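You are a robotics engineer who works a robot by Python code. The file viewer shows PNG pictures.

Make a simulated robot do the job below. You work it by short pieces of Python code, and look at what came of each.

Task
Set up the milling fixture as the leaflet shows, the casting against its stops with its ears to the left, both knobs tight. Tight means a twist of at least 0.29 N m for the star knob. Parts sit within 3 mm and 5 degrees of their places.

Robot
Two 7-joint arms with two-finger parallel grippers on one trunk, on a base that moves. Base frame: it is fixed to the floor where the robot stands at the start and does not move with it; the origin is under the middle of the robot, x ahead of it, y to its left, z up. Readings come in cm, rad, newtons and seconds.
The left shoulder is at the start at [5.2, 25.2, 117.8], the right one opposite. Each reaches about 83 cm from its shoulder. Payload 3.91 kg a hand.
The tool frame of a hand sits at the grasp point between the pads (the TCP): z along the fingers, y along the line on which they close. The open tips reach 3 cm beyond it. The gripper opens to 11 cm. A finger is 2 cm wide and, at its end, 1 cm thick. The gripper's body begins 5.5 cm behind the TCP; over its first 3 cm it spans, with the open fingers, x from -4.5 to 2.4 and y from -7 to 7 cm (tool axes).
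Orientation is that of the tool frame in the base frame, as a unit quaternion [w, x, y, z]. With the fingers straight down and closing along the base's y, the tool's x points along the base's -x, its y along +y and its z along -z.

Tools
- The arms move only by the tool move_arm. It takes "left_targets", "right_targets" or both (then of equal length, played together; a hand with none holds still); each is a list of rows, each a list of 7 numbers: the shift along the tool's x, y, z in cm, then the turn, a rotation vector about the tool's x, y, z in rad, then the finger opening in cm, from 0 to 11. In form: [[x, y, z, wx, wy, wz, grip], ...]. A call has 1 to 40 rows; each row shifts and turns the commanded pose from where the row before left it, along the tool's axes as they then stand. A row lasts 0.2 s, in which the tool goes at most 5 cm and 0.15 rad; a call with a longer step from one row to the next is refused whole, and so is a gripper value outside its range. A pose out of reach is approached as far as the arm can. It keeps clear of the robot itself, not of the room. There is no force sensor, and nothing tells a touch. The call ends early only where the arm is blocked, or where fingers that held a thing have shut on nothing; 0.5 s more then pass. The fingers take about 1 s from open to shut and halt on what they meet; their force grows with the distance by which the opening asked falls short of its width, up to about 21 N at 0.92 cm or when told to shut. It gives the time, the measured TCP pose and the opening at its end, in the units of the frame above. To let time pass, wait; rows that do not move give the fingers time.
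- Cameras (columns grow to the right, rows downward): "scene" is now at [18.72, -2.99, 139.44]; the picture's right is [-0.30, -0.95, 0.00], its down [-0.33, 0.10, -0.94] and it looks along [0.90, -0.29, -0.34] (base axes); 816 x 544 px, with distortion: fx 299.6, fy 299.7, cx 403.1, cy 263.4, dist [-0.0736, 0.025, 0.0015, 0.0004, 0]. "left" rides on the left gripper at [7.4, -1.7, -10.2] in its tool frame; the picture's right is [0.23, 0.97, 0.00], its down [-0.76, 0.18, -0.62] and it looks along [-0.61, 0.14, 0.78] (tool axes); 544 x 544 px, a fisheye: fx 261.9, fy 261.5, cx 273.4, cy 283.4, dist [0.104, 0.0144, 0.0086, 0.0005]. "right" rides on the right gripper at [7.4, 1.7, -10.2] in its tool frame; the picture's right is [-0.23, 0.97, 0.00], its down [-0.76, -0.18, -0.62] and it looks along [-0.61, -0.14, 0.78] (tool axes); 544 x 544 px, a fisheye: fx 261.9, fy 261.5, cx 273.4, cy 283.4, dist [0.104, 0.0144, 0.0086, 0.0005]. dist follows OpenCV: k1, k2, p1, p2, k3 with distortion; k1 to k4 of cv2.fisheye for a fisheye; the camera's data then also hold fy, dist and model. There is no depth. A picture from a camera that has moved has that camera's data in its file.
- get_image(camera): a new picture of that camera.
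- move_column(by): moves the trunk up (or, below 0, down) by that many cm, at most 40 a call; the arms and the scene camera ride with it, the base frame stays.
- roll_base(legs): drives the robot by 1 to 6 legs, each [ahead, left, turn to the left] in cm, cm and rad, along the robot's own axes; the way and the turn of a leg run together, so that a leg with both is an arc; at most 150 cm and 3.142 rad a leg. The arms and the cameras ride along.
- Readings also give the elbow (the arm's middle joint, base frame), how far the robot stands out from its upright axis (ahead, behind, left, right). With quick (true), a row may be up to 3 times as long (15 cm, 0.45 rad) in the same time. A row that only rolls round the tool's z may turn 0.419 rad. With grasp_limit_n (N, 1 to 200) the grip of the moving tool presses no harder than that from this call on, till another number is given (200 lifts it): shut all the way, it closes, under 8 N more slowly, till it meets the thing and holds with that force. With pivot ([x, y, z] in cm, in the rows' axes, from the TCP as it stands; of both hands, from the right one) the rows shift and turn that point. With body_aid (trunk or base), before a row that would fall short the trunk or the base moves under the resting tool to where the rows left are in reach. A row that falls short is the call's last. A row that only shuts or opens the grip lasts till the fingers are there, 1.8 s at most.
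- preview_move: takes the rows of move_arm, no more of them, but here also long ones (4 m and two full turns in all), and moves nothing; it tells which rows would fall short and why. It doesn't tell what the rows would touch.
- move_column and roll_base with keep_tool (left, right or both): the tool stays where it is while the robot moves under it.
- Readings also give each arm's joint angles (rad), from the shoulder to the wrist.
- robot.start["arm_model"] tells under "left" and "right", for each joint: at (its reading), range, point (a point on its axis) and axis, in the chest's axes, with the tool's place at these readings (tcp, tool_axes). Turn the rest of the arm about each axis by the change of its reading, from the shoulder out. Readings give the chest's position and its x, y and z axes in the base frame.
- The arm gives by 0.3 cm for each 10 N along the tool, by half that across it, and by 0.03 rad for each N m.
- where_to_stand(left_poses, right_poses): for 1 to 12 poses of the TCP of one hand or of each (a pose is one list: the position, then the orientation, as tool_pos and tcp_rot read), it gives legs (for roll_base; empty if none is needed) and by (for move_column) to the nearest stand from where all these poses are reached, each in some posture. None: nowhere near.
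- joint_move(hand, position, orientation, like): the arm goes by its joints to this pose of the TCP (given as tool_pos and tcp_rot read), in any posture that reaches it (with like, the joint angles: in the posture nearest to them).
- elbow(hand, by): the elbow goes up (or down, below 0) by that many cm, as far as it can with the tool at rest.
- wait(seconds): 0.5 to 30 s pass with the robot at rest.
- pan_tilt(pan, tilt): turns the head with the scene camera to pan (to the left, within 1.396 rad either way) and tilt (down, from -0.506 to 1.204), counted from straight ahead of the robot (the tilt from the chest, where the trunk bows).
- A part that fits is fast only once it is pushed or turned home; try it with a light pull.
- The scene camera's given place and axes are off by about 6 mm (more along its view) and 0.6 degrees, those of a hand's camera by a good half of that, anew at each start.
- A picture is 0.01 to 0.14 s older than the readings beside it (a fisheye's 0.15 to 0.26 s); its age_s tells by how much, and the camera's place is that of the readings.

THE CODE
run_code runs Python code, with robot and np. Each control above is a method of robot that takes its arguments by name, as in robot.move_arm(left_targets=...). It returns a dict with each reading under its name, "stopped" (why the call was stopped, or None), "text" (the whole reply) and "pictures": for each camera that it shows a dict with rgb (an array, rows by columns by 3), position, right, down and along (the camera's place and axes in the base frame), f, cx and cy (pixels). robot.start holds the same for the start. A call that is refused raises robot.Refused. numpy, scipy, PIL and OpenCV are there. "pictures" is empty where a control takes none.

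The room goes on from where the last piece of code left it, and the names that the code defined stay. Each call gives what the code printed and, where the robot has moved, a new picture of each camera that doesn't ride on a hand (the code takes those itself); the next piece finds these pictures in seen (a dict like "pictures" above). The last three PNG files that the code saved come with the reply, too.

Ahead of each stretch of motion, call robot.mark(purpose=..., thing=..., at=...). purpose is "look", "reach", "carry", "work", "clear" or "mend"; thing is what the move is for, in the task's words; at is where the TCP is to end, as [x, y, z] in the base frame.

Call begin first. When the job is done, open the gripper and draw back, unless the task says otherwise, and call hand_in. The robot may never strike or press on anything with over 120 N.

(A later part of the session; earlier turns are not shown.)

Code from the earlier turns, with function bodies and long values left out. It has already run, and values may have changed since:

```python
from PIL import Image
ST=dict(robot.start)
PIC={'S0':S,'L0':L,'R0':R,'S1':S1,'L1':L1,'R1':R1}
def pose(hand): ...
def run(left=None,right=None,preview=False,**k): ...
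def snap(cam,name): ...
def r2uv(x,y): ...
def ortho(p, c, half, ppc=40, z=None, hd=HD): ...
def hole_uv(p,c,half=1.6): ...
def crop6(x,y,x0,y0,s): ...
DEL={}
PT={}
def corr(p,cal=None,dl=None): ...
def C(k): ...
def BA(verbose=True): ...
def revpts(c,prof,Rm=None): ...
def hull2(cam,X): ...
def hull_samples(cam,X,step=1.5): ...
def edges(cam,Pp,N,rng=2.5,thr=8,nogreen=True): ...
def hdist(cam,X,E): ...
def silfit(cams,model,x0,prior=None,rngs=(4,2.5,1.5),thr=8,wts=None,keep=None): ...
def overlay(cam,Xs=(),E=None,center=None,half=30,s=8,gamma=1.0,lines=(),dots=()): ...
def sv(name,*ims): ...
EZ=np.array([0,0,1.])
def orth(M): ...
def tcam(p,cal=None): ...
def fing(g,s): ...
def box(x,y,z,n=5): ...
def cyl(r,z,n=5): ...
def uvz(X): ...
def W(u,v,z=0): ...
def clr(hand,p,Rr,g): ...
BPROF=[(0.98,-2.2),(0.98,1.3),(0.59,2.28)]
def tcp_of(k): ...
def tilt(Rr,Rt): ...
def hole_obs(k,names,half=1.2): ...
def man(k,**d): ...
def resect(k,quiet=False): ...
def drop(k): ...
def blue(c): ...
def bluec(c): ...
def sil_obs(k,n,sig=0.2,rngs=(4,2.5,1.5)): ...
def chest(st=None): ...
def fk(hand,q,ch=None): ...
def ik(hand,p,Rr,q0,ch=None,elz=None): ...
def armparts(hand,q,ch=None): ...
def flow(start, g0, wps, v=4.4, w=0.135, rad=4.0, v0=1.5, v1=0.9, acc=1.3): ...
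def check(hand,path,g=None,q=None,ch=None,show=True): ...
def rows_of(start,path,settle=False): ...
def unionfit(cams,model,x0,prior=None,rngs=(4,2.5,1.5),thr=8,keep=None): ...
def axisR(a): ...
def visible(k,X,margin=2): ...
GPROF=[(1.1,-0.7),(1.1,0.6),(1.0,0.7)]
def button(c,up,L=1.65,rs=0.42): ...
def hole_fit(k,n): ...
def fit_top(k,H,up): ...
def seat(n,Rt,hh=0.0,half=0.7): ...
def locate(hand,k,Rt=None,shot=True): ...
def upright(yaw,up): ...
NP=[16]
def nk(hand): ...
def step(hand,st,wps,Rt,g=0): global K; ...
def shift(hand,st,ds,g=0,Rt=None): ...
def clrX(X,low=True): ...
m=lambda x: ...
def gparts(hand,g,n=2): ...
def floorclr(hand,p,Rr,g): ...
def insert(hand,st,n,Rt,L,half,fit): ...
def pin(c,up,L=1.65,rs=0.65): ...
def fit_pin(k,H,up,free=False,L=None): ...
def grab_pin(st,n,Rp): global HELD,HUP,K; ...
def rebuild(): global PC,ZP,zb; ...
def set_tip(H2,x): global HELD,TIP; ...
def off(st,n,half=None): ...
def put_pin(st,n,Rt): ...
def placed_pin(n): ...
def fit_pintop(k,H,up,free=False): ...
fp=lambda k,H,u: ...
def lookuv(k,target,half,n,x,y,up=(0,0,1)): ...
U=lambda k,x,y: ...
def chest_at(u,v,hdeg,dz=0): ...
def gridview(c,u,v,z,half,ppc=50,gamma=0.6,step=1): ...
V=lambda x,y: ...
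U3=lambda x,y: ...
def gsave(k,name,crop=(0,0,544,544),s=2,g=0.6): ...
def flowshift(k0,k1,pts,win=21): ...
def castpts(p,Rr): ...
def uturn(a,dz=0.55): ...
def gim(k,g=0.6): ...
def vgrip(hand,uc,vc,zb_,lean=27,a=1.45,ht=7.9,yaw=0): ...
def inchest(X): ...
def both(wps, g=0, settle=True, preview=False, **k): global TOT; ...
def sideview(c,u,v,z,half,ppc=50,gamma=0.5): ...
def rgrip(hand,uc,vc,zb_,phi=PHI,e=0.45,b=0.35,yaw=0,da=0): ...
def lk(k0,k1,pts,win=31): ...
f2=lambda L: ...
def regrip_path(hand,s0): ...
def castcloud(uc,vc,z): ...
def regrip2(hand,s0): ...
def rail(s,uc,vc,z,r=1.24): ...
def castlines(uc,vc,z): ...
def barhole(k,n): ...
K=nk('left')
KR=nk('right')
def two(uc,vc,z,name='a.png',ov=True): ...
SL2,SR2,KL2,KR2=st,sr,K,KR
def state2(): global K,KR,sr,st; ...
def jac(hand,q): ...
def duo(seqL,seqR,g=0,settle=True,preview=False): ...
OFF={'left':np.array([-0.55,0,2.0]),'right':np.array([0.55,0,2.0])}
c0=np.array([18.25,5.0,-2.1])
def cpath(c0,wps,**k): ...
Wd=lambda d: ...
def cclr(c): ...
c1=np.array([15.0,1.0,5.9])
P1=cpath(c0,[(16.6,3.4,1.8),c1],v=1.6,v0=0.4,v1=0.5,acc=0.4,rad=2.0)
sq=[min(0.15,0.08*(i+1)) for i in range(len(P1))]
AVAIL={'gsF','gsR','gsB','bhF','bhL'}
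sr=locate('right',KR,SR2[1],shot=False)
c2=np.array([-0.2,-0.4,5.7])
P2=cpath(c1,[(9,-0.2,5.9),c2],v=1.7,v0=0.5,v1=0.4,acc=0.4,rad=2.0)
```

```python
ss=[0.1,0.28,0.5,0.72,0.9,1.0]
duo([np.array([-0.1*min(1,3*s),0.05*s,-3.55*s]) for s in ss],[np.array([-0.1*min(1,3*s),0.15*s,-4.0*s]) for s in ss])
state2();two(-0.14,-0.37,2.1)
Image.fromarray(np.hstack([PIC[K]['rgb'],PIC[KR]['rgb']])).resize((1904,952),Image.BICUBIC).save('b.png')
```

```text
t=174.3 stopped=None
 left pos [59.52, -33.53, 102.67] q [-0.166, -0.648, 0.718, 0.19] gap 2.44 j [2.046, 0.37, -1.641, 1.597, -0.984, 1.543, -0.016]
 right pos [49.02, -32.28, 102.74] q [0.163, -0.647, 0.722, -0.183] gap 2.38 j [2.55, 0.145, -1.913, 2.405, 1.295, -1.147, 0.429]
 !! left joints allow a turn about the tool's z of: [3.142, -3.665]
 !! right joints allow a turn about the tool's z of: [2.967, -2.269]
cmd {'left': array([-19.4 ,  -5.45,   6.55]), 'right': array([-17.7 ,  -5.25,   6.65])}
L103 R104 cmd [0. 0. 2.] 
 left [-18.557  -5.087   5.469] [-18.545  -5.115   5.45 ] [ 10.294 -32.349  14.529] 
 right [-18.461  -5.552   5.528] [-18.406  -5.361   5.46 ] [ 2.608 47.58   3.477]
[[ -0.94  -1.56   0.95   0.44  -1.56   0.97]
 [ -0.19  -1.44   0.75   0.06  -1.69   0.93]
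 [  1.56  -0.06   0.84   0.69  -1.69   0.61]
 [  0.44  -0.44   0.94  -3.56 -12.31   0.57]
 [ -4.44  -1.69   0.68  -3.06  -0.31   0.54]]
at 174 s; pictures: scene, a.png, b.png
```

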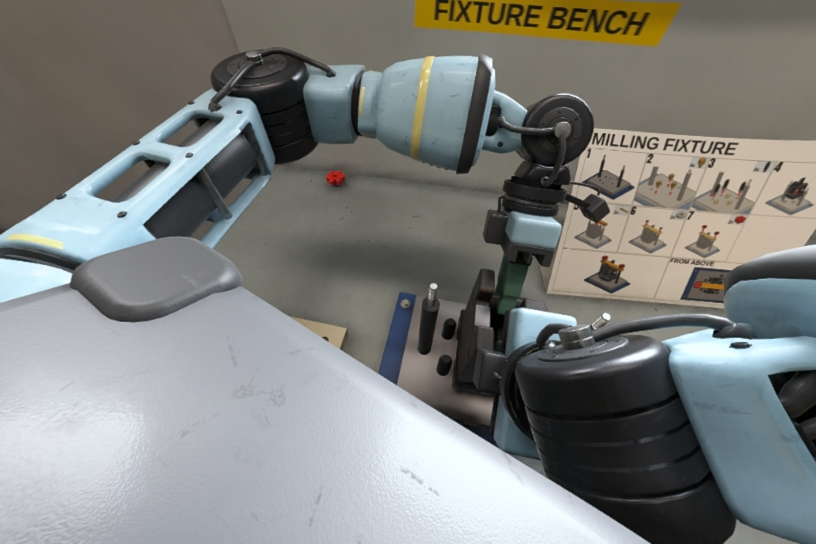

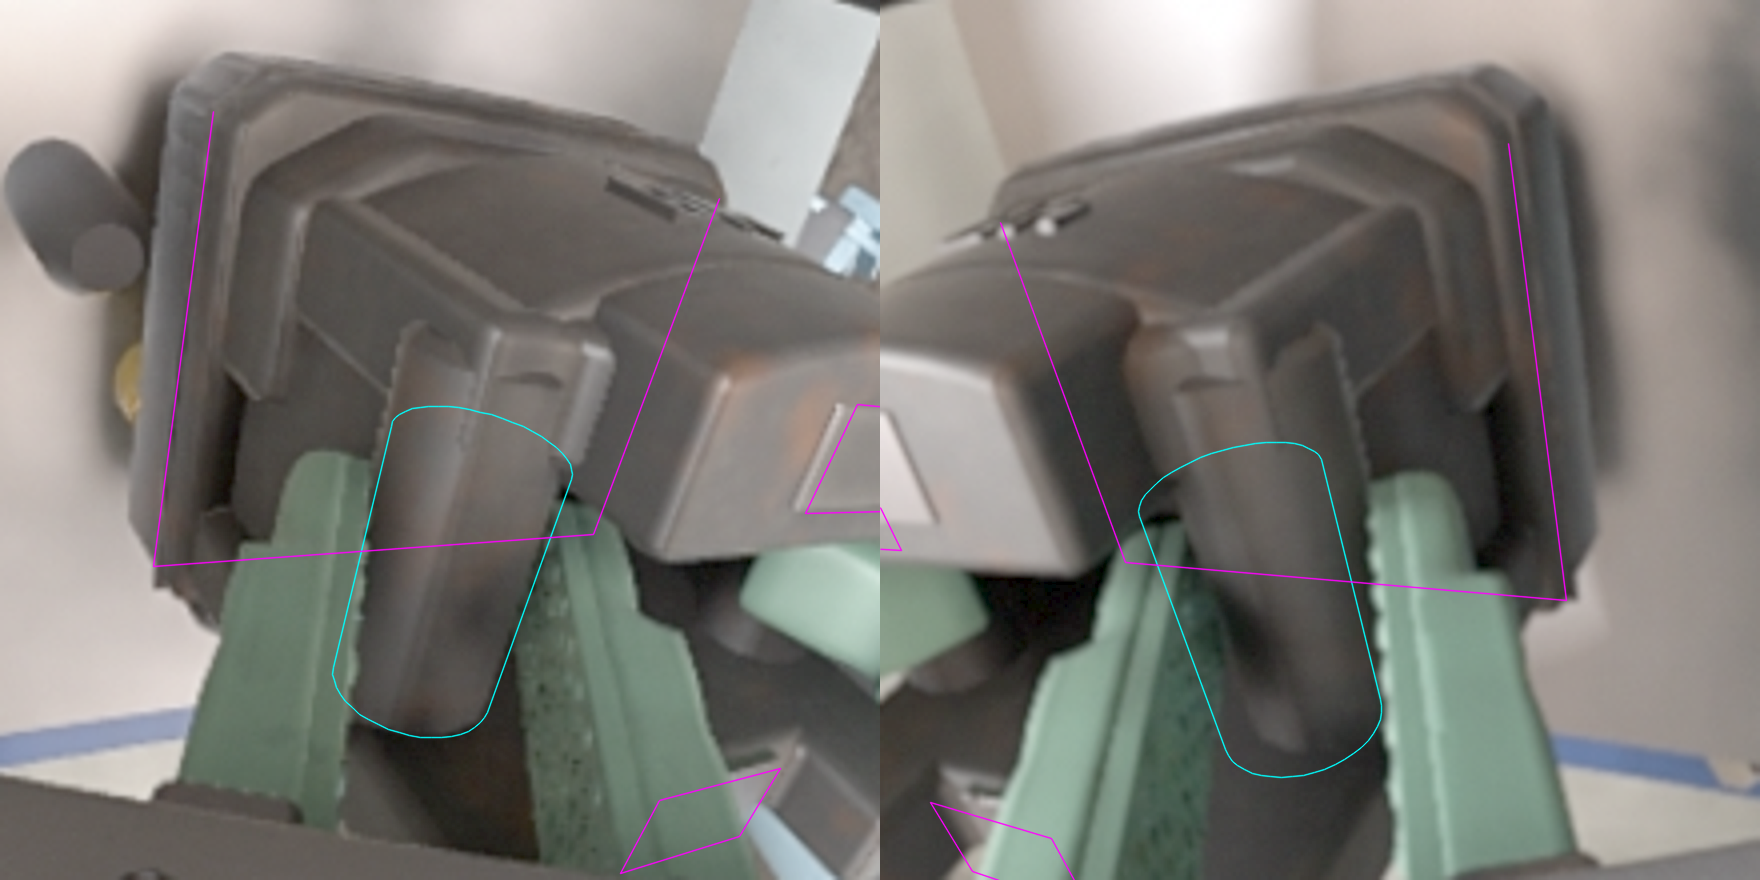

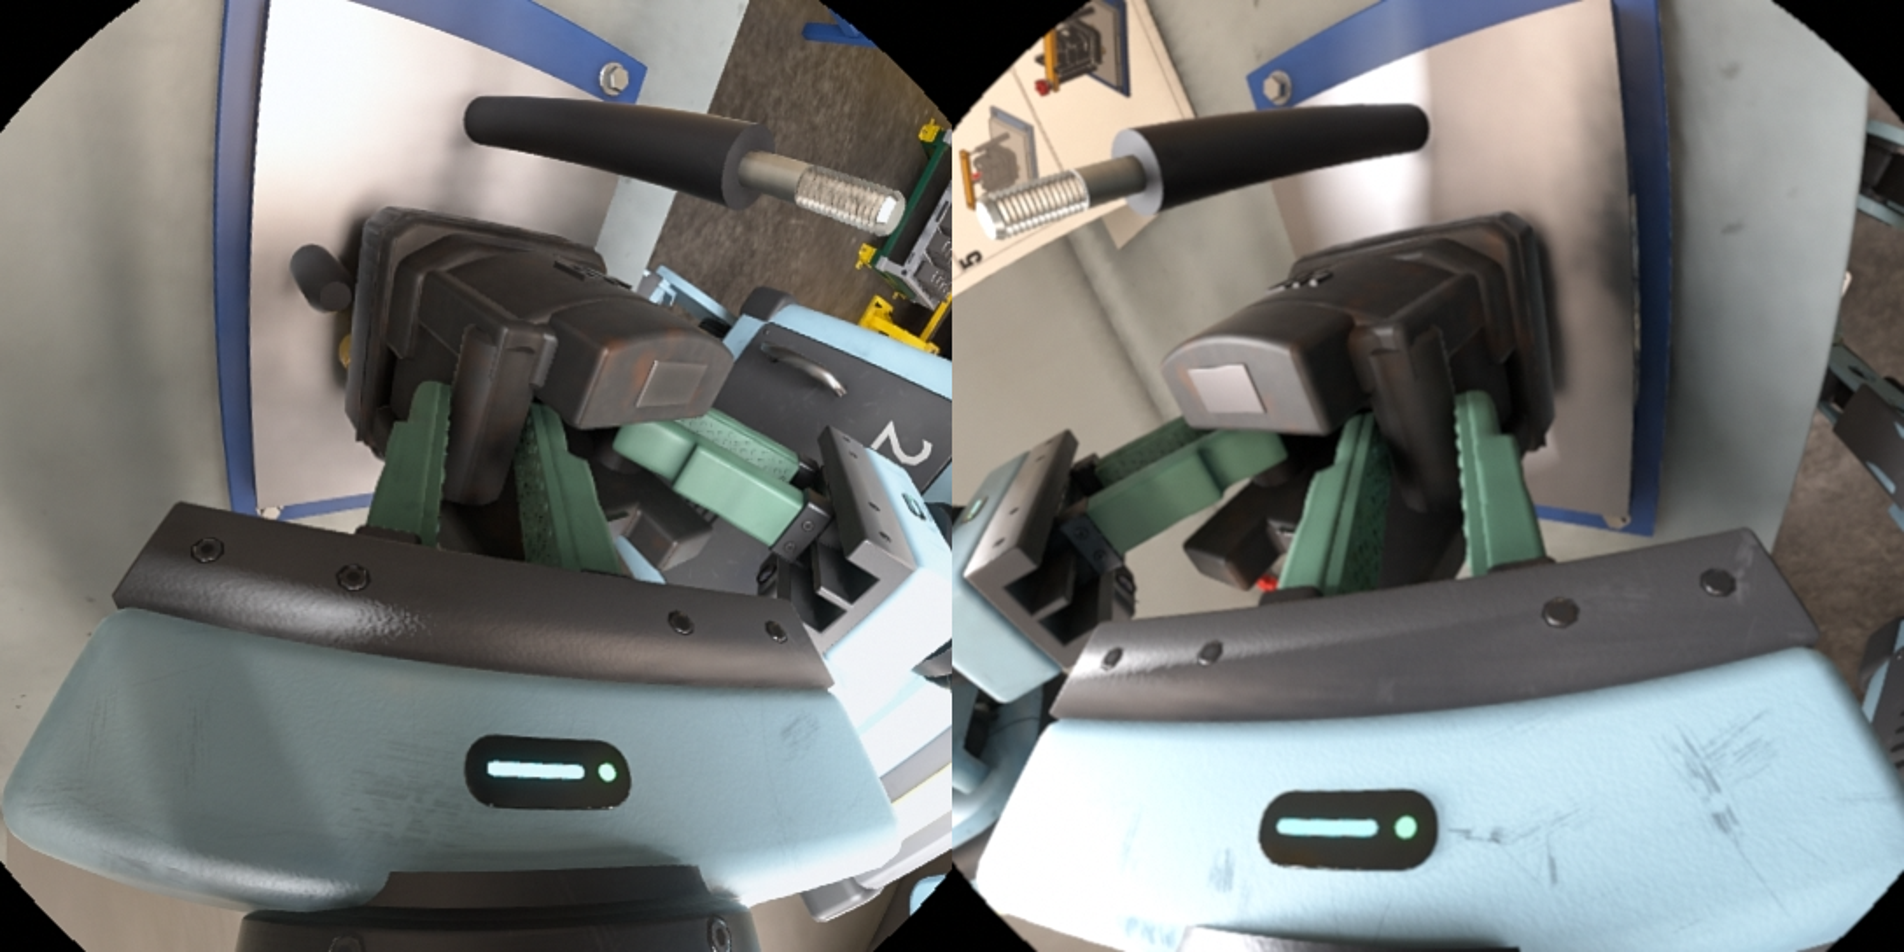

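```python
KSa='S105';snap('scene',KSa);DEL[KSa]=DEL['S63'];NP[0]=105
Ka,KRa=K,KR
ss=[0.3,0.6,0.85,1.0]
duo([np.array([0.68,0.62,-0.33])*s for s in ss],[np.array([0.68,0.68,-0.35])*s for s in ss])
state2();two(0.3,0.3,1.7)
KS=nk('scene');snap('scene',KS);DEL[KS]=DEL['S63']
def pinsil(n): return revpts(PT[n],BPROF)
def sceneview(ks,name='b.png'):
    ims=[overlay(C(k),[],center=(450,350),half=48,s=9,gamma=0.6) for k in ks];Image.fromarray(np.hstack(ims)).save(name)
sceneview([KSa,KS])
```

```text
t=175.6 stopped=None
 left pos [60.07, -33.1, 102.48] q [-0.169, -0.645, 0.721, 0.189] gap 2.44 j [2.039, 0.386, -1.639, 1.592, -0.99, 1.55, -0.042]
 right pos [49.53, -31.85, 102.47] q [0.157, -0.647, 0.723, -0.184] gap 2.38 j [2.538, 0.119, -1.916, 2.37, 1.3, -1.15, 0.417]
 !! left joints allow a turn about the tool's z of: [3.142, -3.665]
 !! right joints allow a turn about the tool's z of: [2.967, -2.618]
cmd {'left': array([-18.72,  -4.83,   6.22]), 'right': array([-17.02,  -4.57,   6.3 ])}
L106 R107 cmd [0. 0. 2.] 
 left [-17.861  -4.754   5.289] [-18.046  -4.626   5.26 ] [  2.621 -28.426  12.095] 
 right [-17.741  -4.995   5.086] [-17.947  -4.876   5.19 ] [-4.758 52.099  1.039]
[[ -0.81  -1.44   0.96   0.44  -1.19   0.98]
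 [ -0.06  -0.81   0.8    0.06  -1.56   0.93]
 [  0.56  -0.44   0.86  -0.56  -3.81   0.64]
 [ -0.31  -0.94   0.88  -5.44 -12.31   0.58]
 [ -3.56  -1.44   0.71  -2.31   0.06   0.53]]
at 176 s; pictures: scene, a.png, b.png
```

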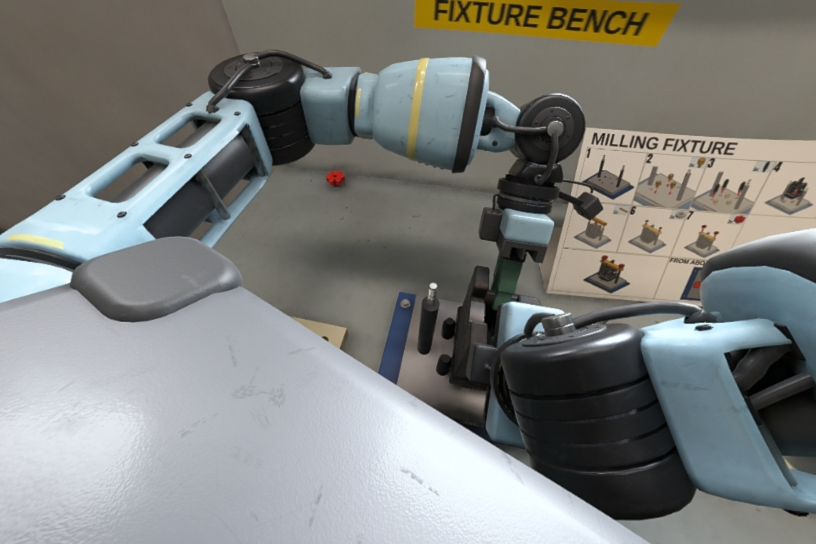

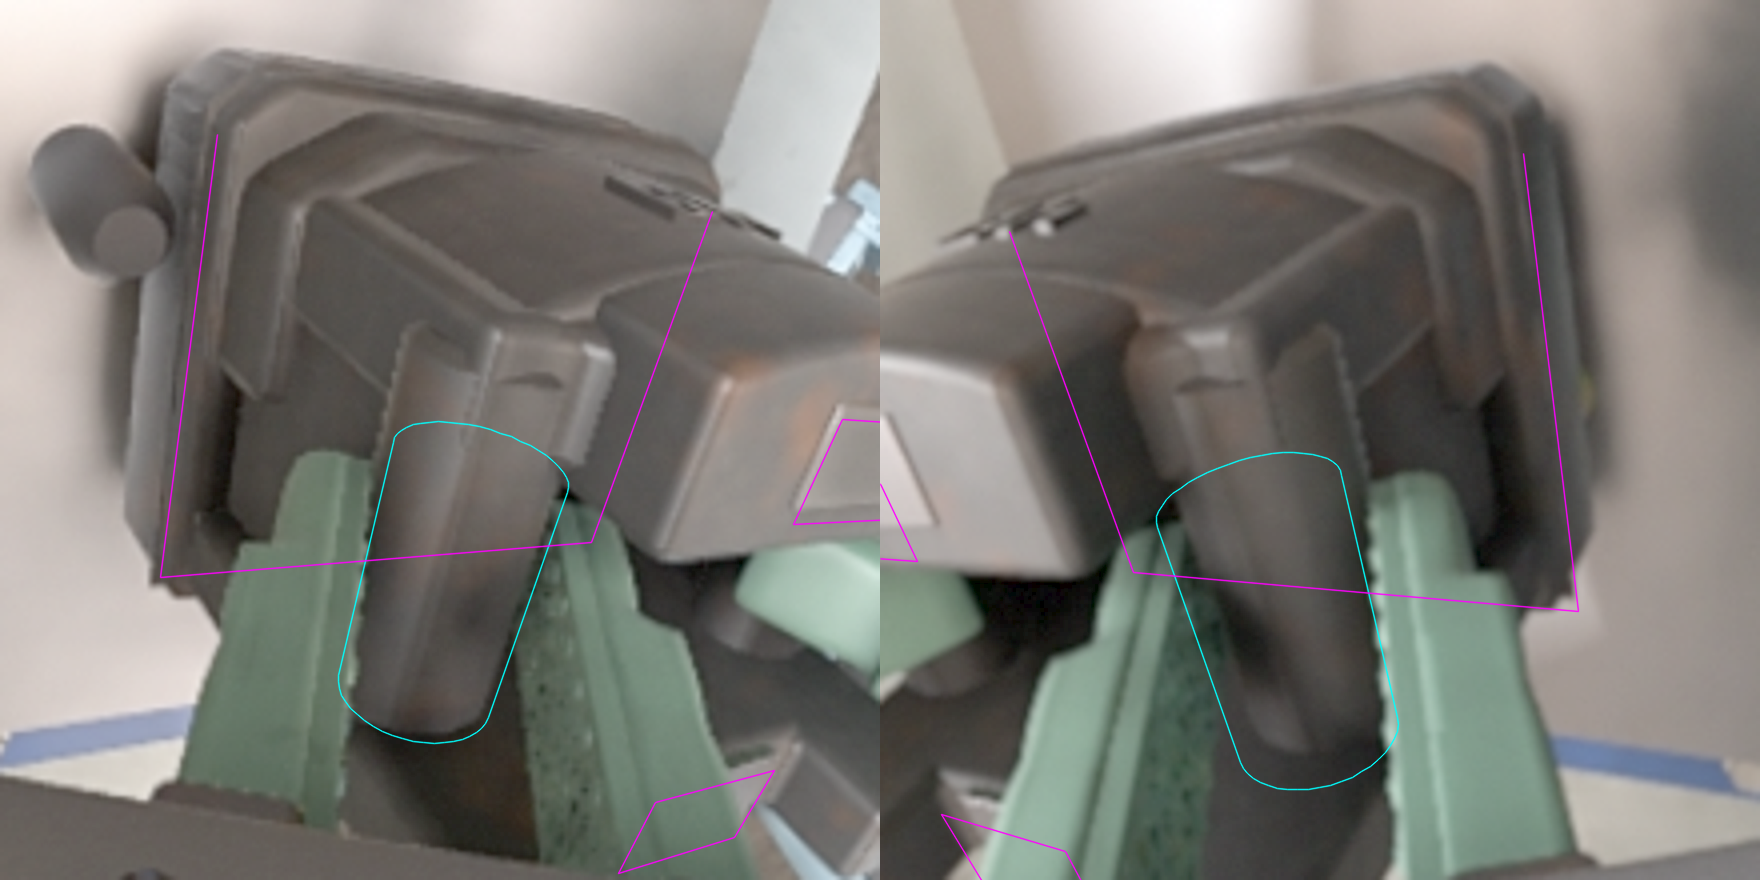

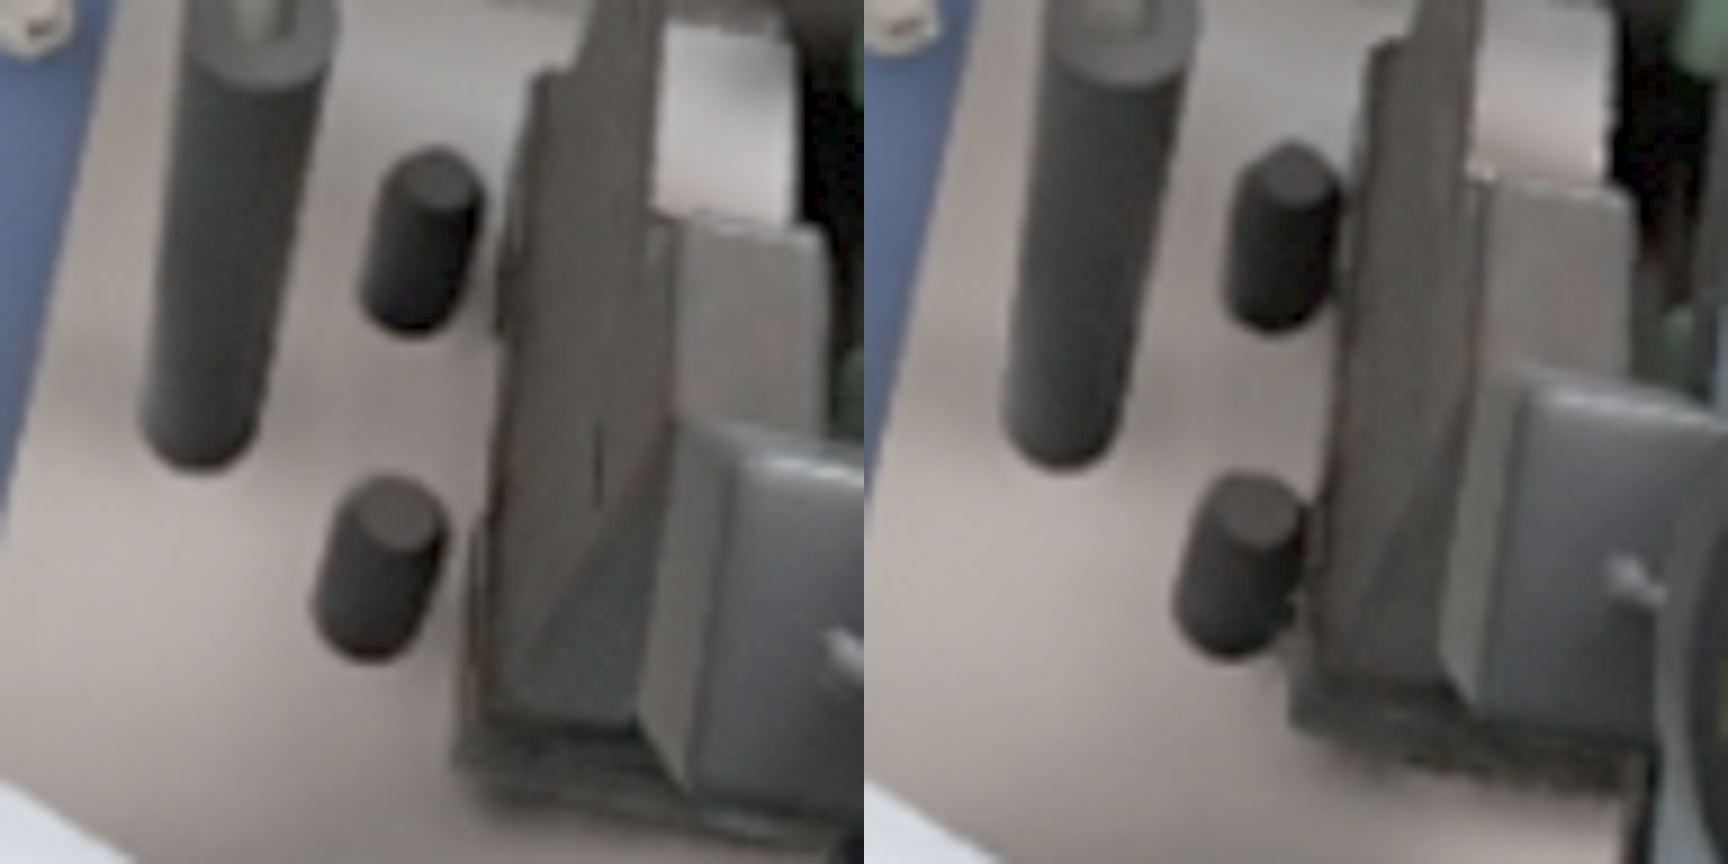

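```python
tl=np.array([-17.85,-4.66,4.80])-OFF['left'];tr=np.array([-17.80,-4.70,4.80])-OFF['right']
a1=np.array([0,0,-0.25]);a2=np.array([0,0,-0.5])
sl=[a1,a2]+[a2+(tl-a2)*np.array([s**1.5,s,s]) for s in (0.3,0.6,0.85,1.0)];sr_=[a1,a2]+[a2+(tr-a2)*np.array([s**1.5,s,s]) for s in (0.3,0.6,0.85,1.0)]
KSa=KS
duo(sl,sr_)
state2();two(0.3,0.3,1.42)
KS=nk('scene');snap('scene',KS);DEL[KS]=DEL['S63'];sceneview([KSa,KS])
```

```text
t=177.3 stopped=None
 left pos [60.33, -33.09, 102.13] q [-0.175, -0.643, 0.719, 0.194] gap 2.43 j [2.023, 0.384, -1.637, 1.566, -0.984, 1.557, -0.068]
 right pos [49.67, -31.86, 102.44] q [0.178, -0.641, 0.719, -0.201] gap 2.43 j [2.529, 0.11, -1.929, 2.391, 1.218, -1.175, 0.48]
 !! left joints allow a turn about the tool's z of: [2.967, -3.665]
 !! right joints allow a turn about the tool's z of: [2.967, -2.269]
cmd {'left': array([-17.85,  -4.66,   4.8 ]), 'right': array([-17.8,  -4.7,   4.8])}
L109 R110 cmd [0. 0. 2.] 
 left [-17.607  -4.626   4.891] [-17.789  -4.587   4.91 ] [  0.614 -11.004   7.606] 
 right [-17.726  -4.959   4.962] [-17.807  -4.871   5.16 ] [-6.892 -2.335 -0.375]
[[-0.56 -0.81  0.96 -2.44 -1.94  0.96]
 [-0.06 -0.31  0.83 -0.31 -0.81  0.91]
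 [ 2.44  0.44  0.79  3.56 -2.31  0.62]
 [ 0.56 -0.44  0.91  1.31 -0.19  0.62]
 [-3.44 -1.31  0.73 -7.56  0.44  0.56]]
at 177 s; pictures: scene, a.png, b.png
```

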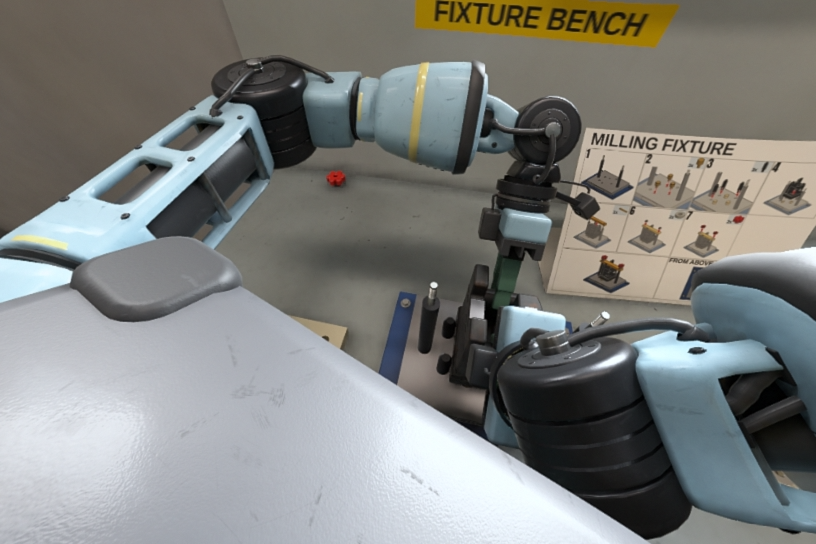

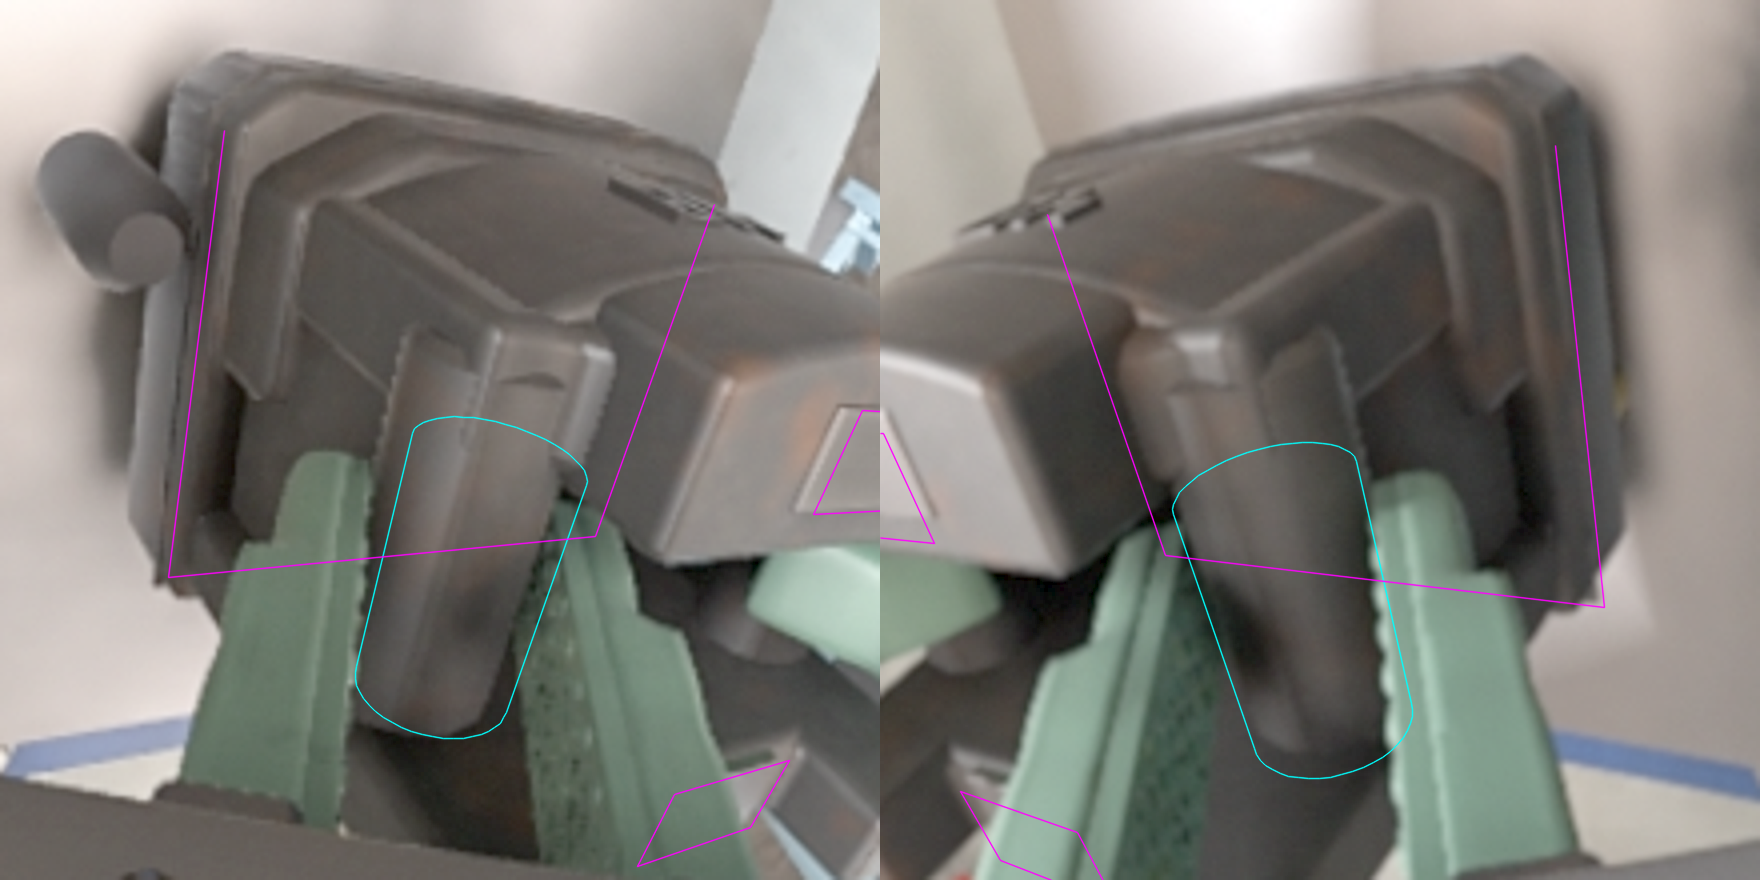

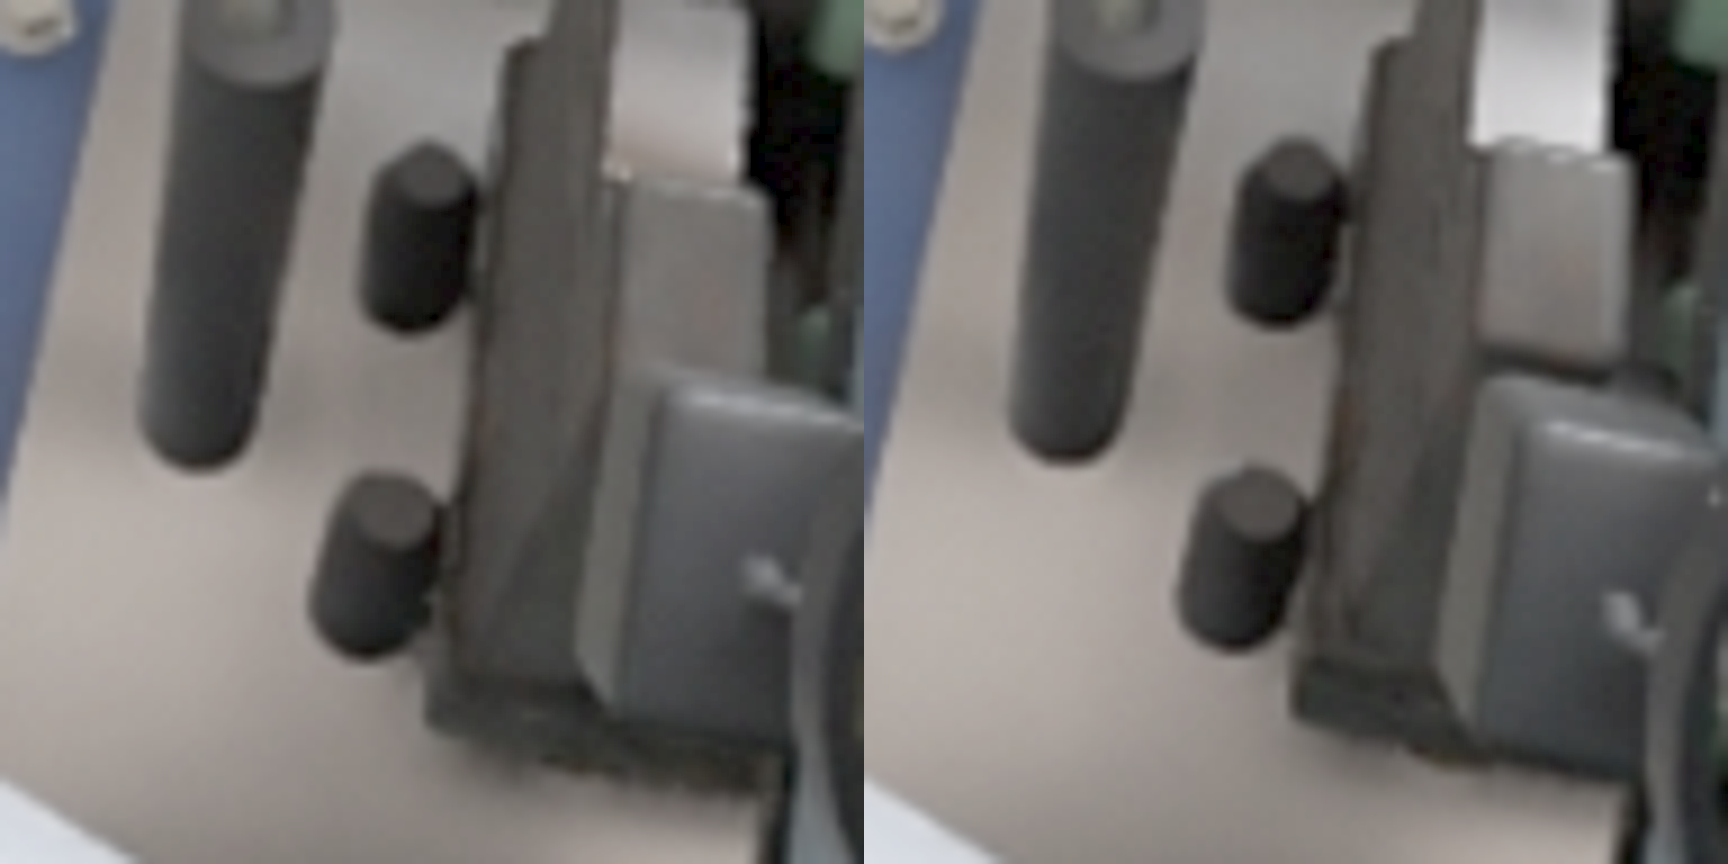

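```python
print(BPROF,GPROF)
SPROF=[(1.0,0),(1.0,13.95)]
def fixov(k,center,half,s,extra=[]):
    c=C(k);Xs=[revpts(W(0,sg*9.48,0),[(1,z0),(1,z0+1)]) for sg in (1,-1) for z0 in (0,12.95)]+[pinsil(n) for n in ('bhB','bhF','bhL')]
    ln=[np.array([W(a,b,0) for a,b in np.vstack([np.linspace(p,q,30) for p,q in (((9.3,12.5),(9.3,-12.5)),((9.3,-12.5),(-9.3,-12.5)),((-9.3,-12.5),(-9.3,12.5)))])])]
    return overlay(c,Xs,lines=ln+extra,center=center,half=half,s=s,gamma=0.6)
Image.fromarray(fixov(K,(290,170),170,5)).save('a.png')
Image.fromarray(overlay(C(K),[],center=(200,170),half=55,s=12,gamma=0.5)).save('b.png')
```

```text
[(0.98, -2.2), (0.98, 1.3), (0.59, 2.28)] [(1.1, -0.7), (1.1, 0.6), (1.0, 0.7)]
at 177 s; pictures: a.png, b.png
```

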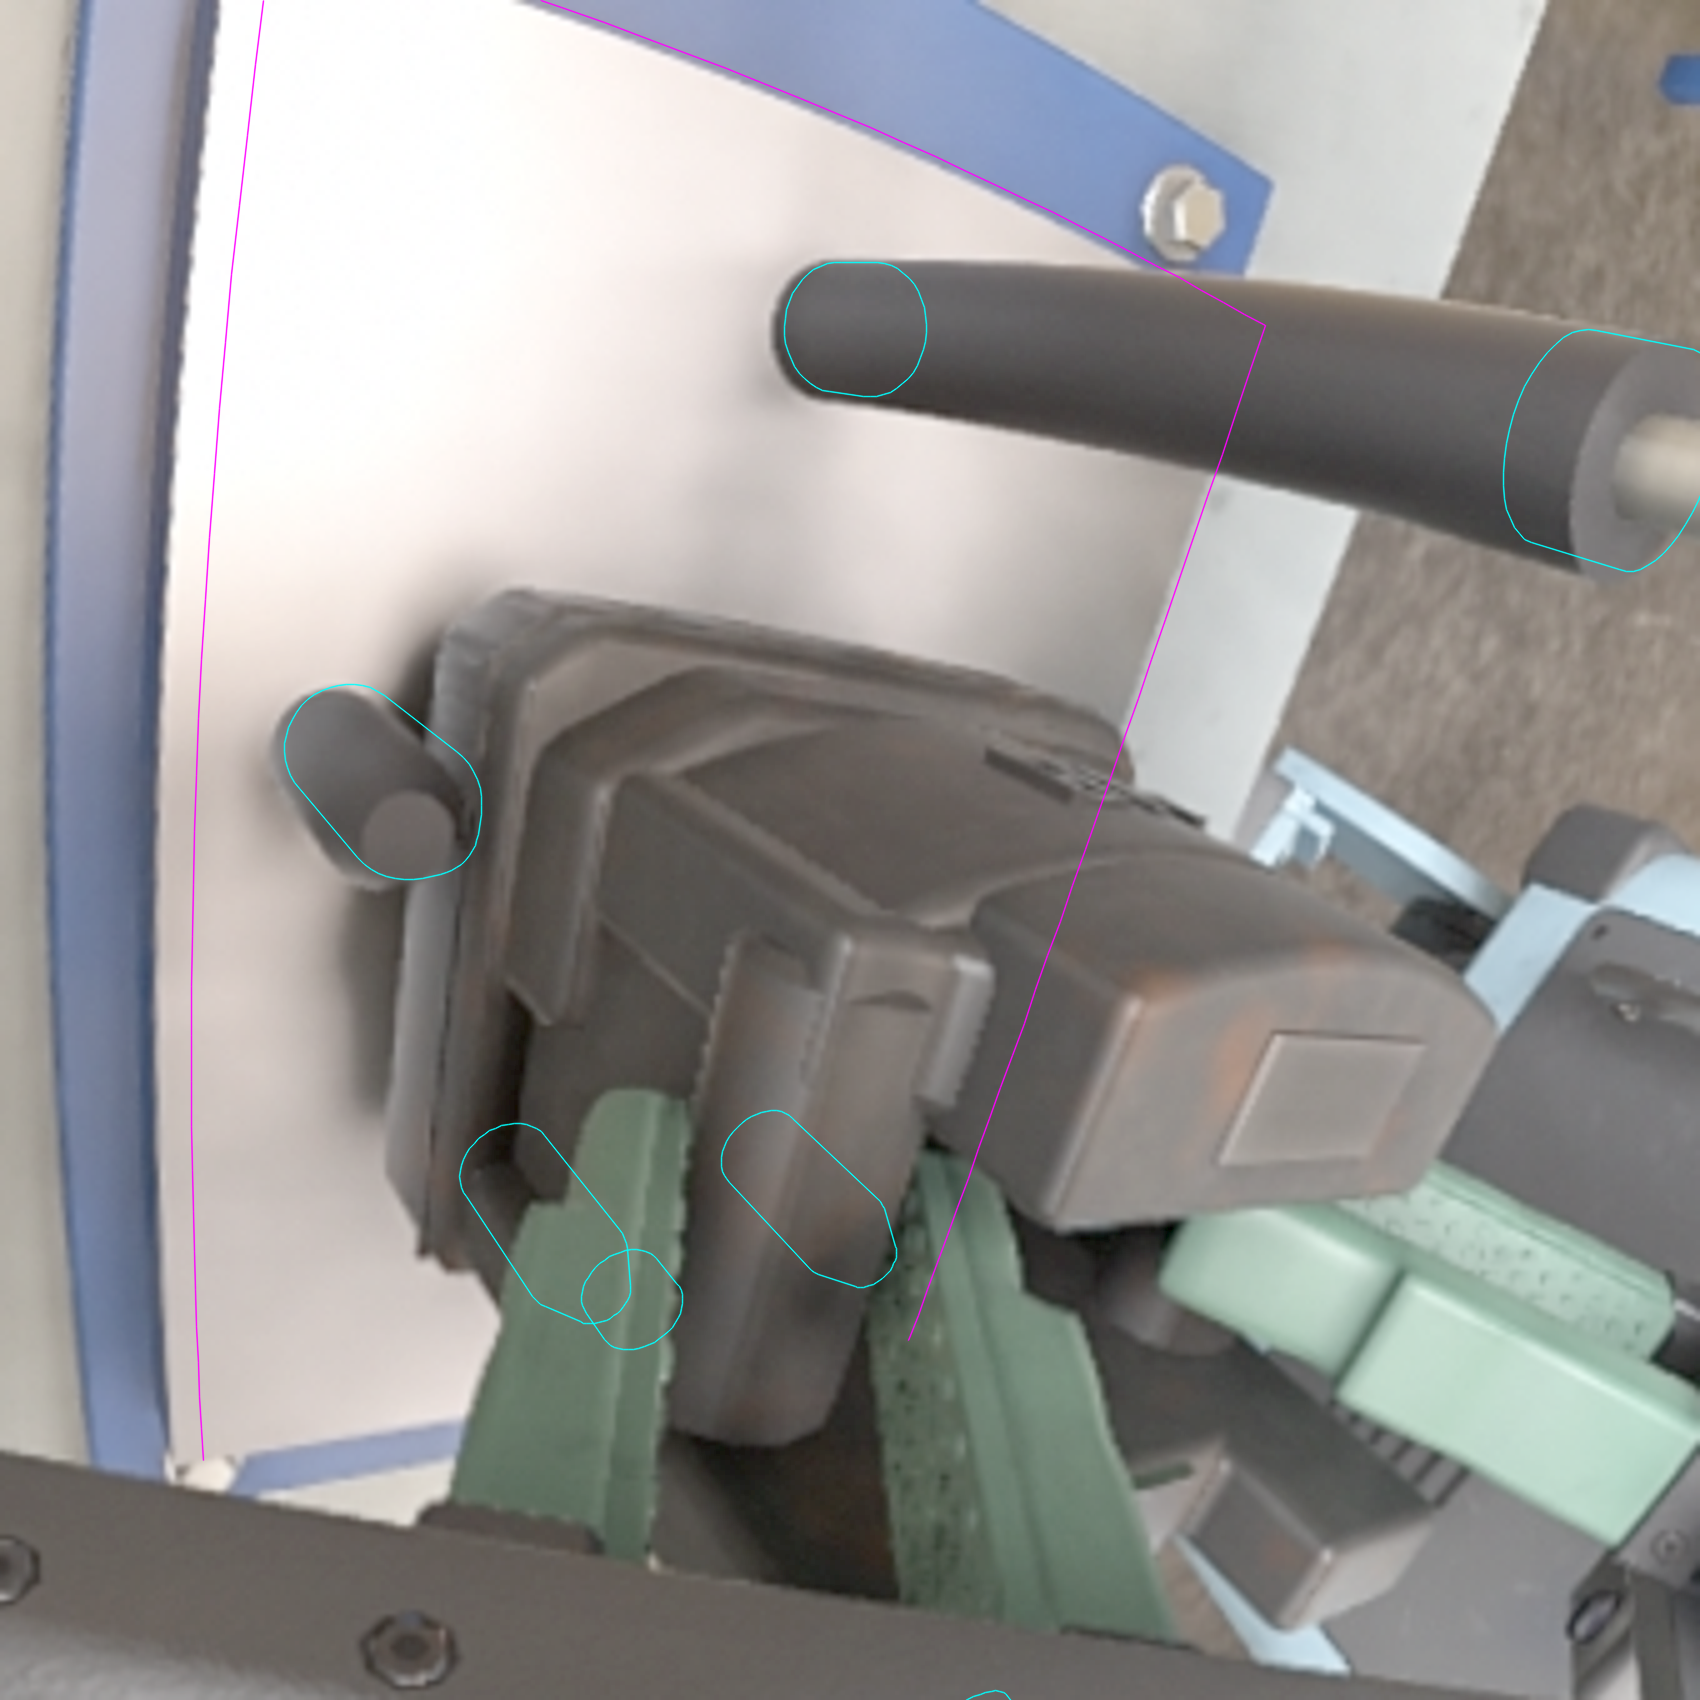

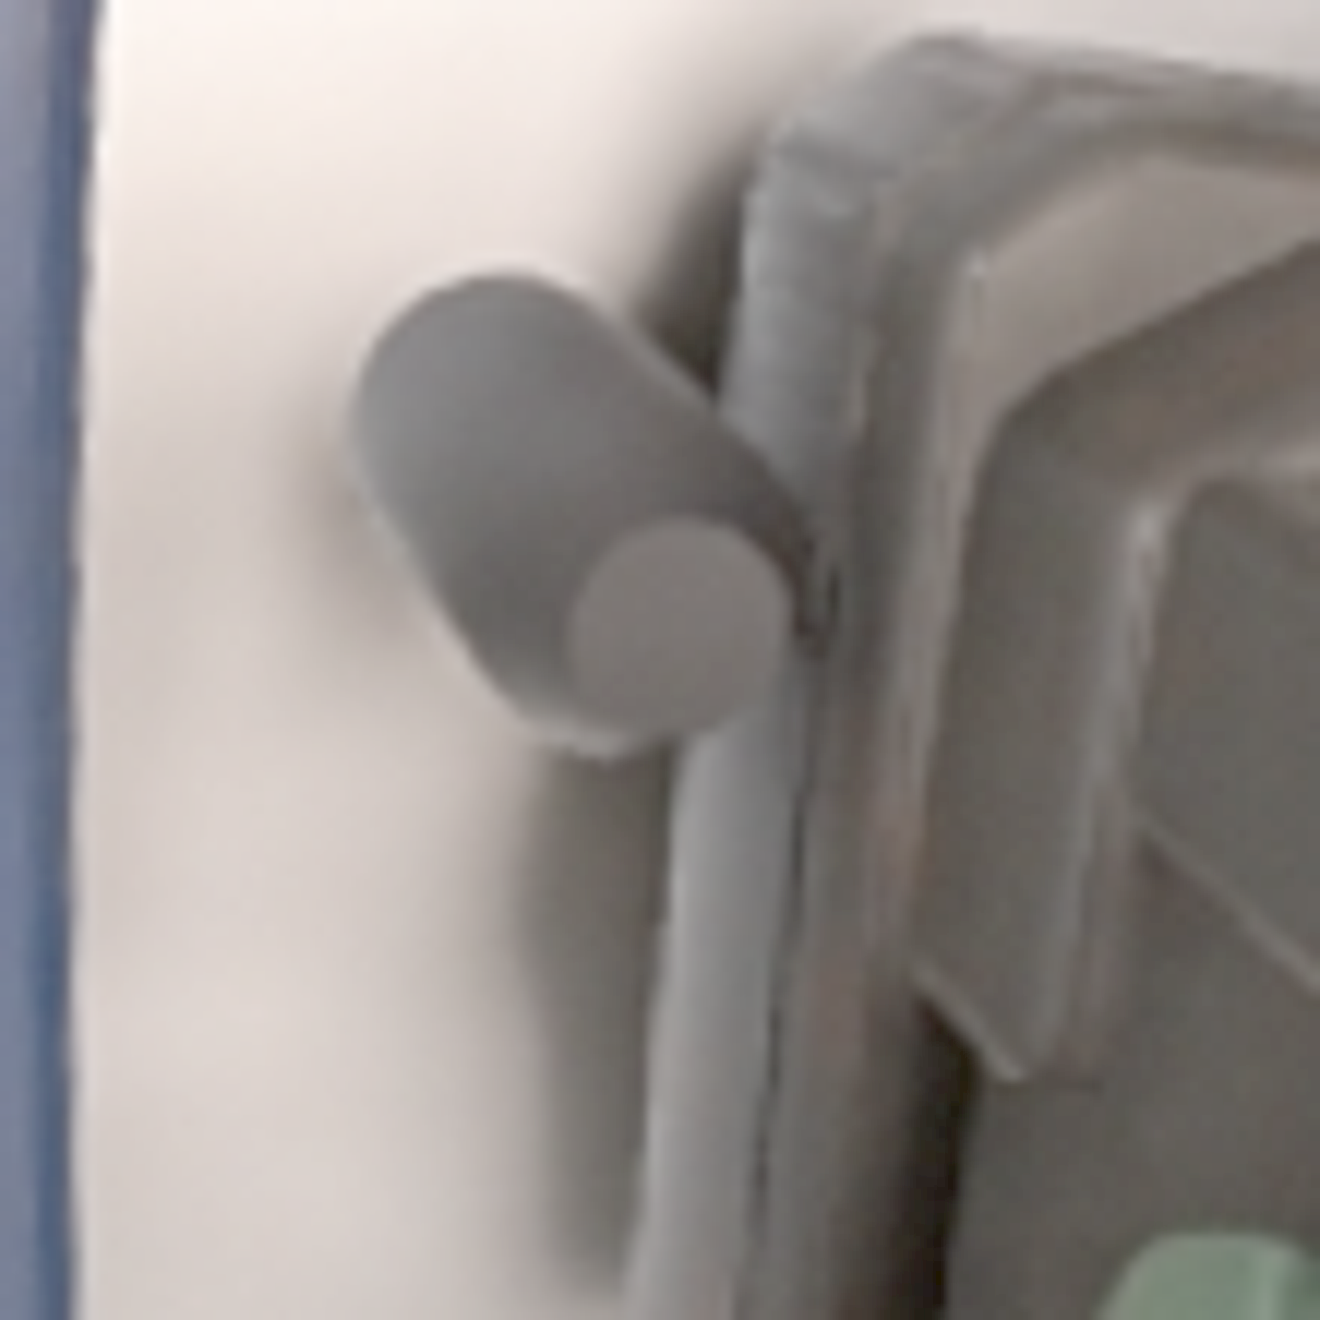

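```python
robot.mark(purpose='clear',thing='casting',at=[float(x) for x in pose('left')[0]+EZ*8])
Kb,KRb,KSa=K,KR,KS
run([[0,0,0,0,0,0,4.6]],[[0,0,0,0,0,0,4.6]])
state2();two(0.3,0.27,1.42)
KS=nk('scene');snap('scene',KS);DEL[KS]=DEL['S63'];sceneview([KSa,KS])
```

```text
t=178.1 stopped=None
 left pos [60.26, -33.09, 102.0] q [-0.175, -0.64, 0.721, 0.2] gap 4.67 j [2.019, 0.38, -1.639, 1.564, -0.977, 1.566, -0.072]
 right pos [49.89, -31.89, 101.96] q [0.18, -0.641, 0.719, -0.199] gap 4.62 j [2.52, 0.11, -1.936, 2.391, 1.204, -1.168, 0.487]
 !! left joints allow a turn about the tool's z of: [2.967, -3.665]
 !! right joints allow a turn about the tool's z of: [2.967, -2.269]
L112 R113 cmd [0. 0. 2.] 
 left [-17.928  -4.517   4.814] [-17.858  -4.595   4.78 ] [7.875 0.016 1.306] 
 right [-17.768  -4.852   4.671] [-17.585  -4.876   4.68 ] [ 2.685 -0.395  0.353]
[[  5.19  -4.56   0.49 -12.31  -1.44   0.8 ]
 [ -2.19  -3.44   0.8   -4.06  -1.31   0.84]
 [ -0.69  -2.69   0.88   2.44  -1.56   0.59]
 [ -0.44  -4.69   0.92  -3.56  -0.69   0.62]
 [ -4.69  -4.56   0.73 -12.31   1.56   0.55]]
at 178 s; pictures: scene, a.png, b.png
```

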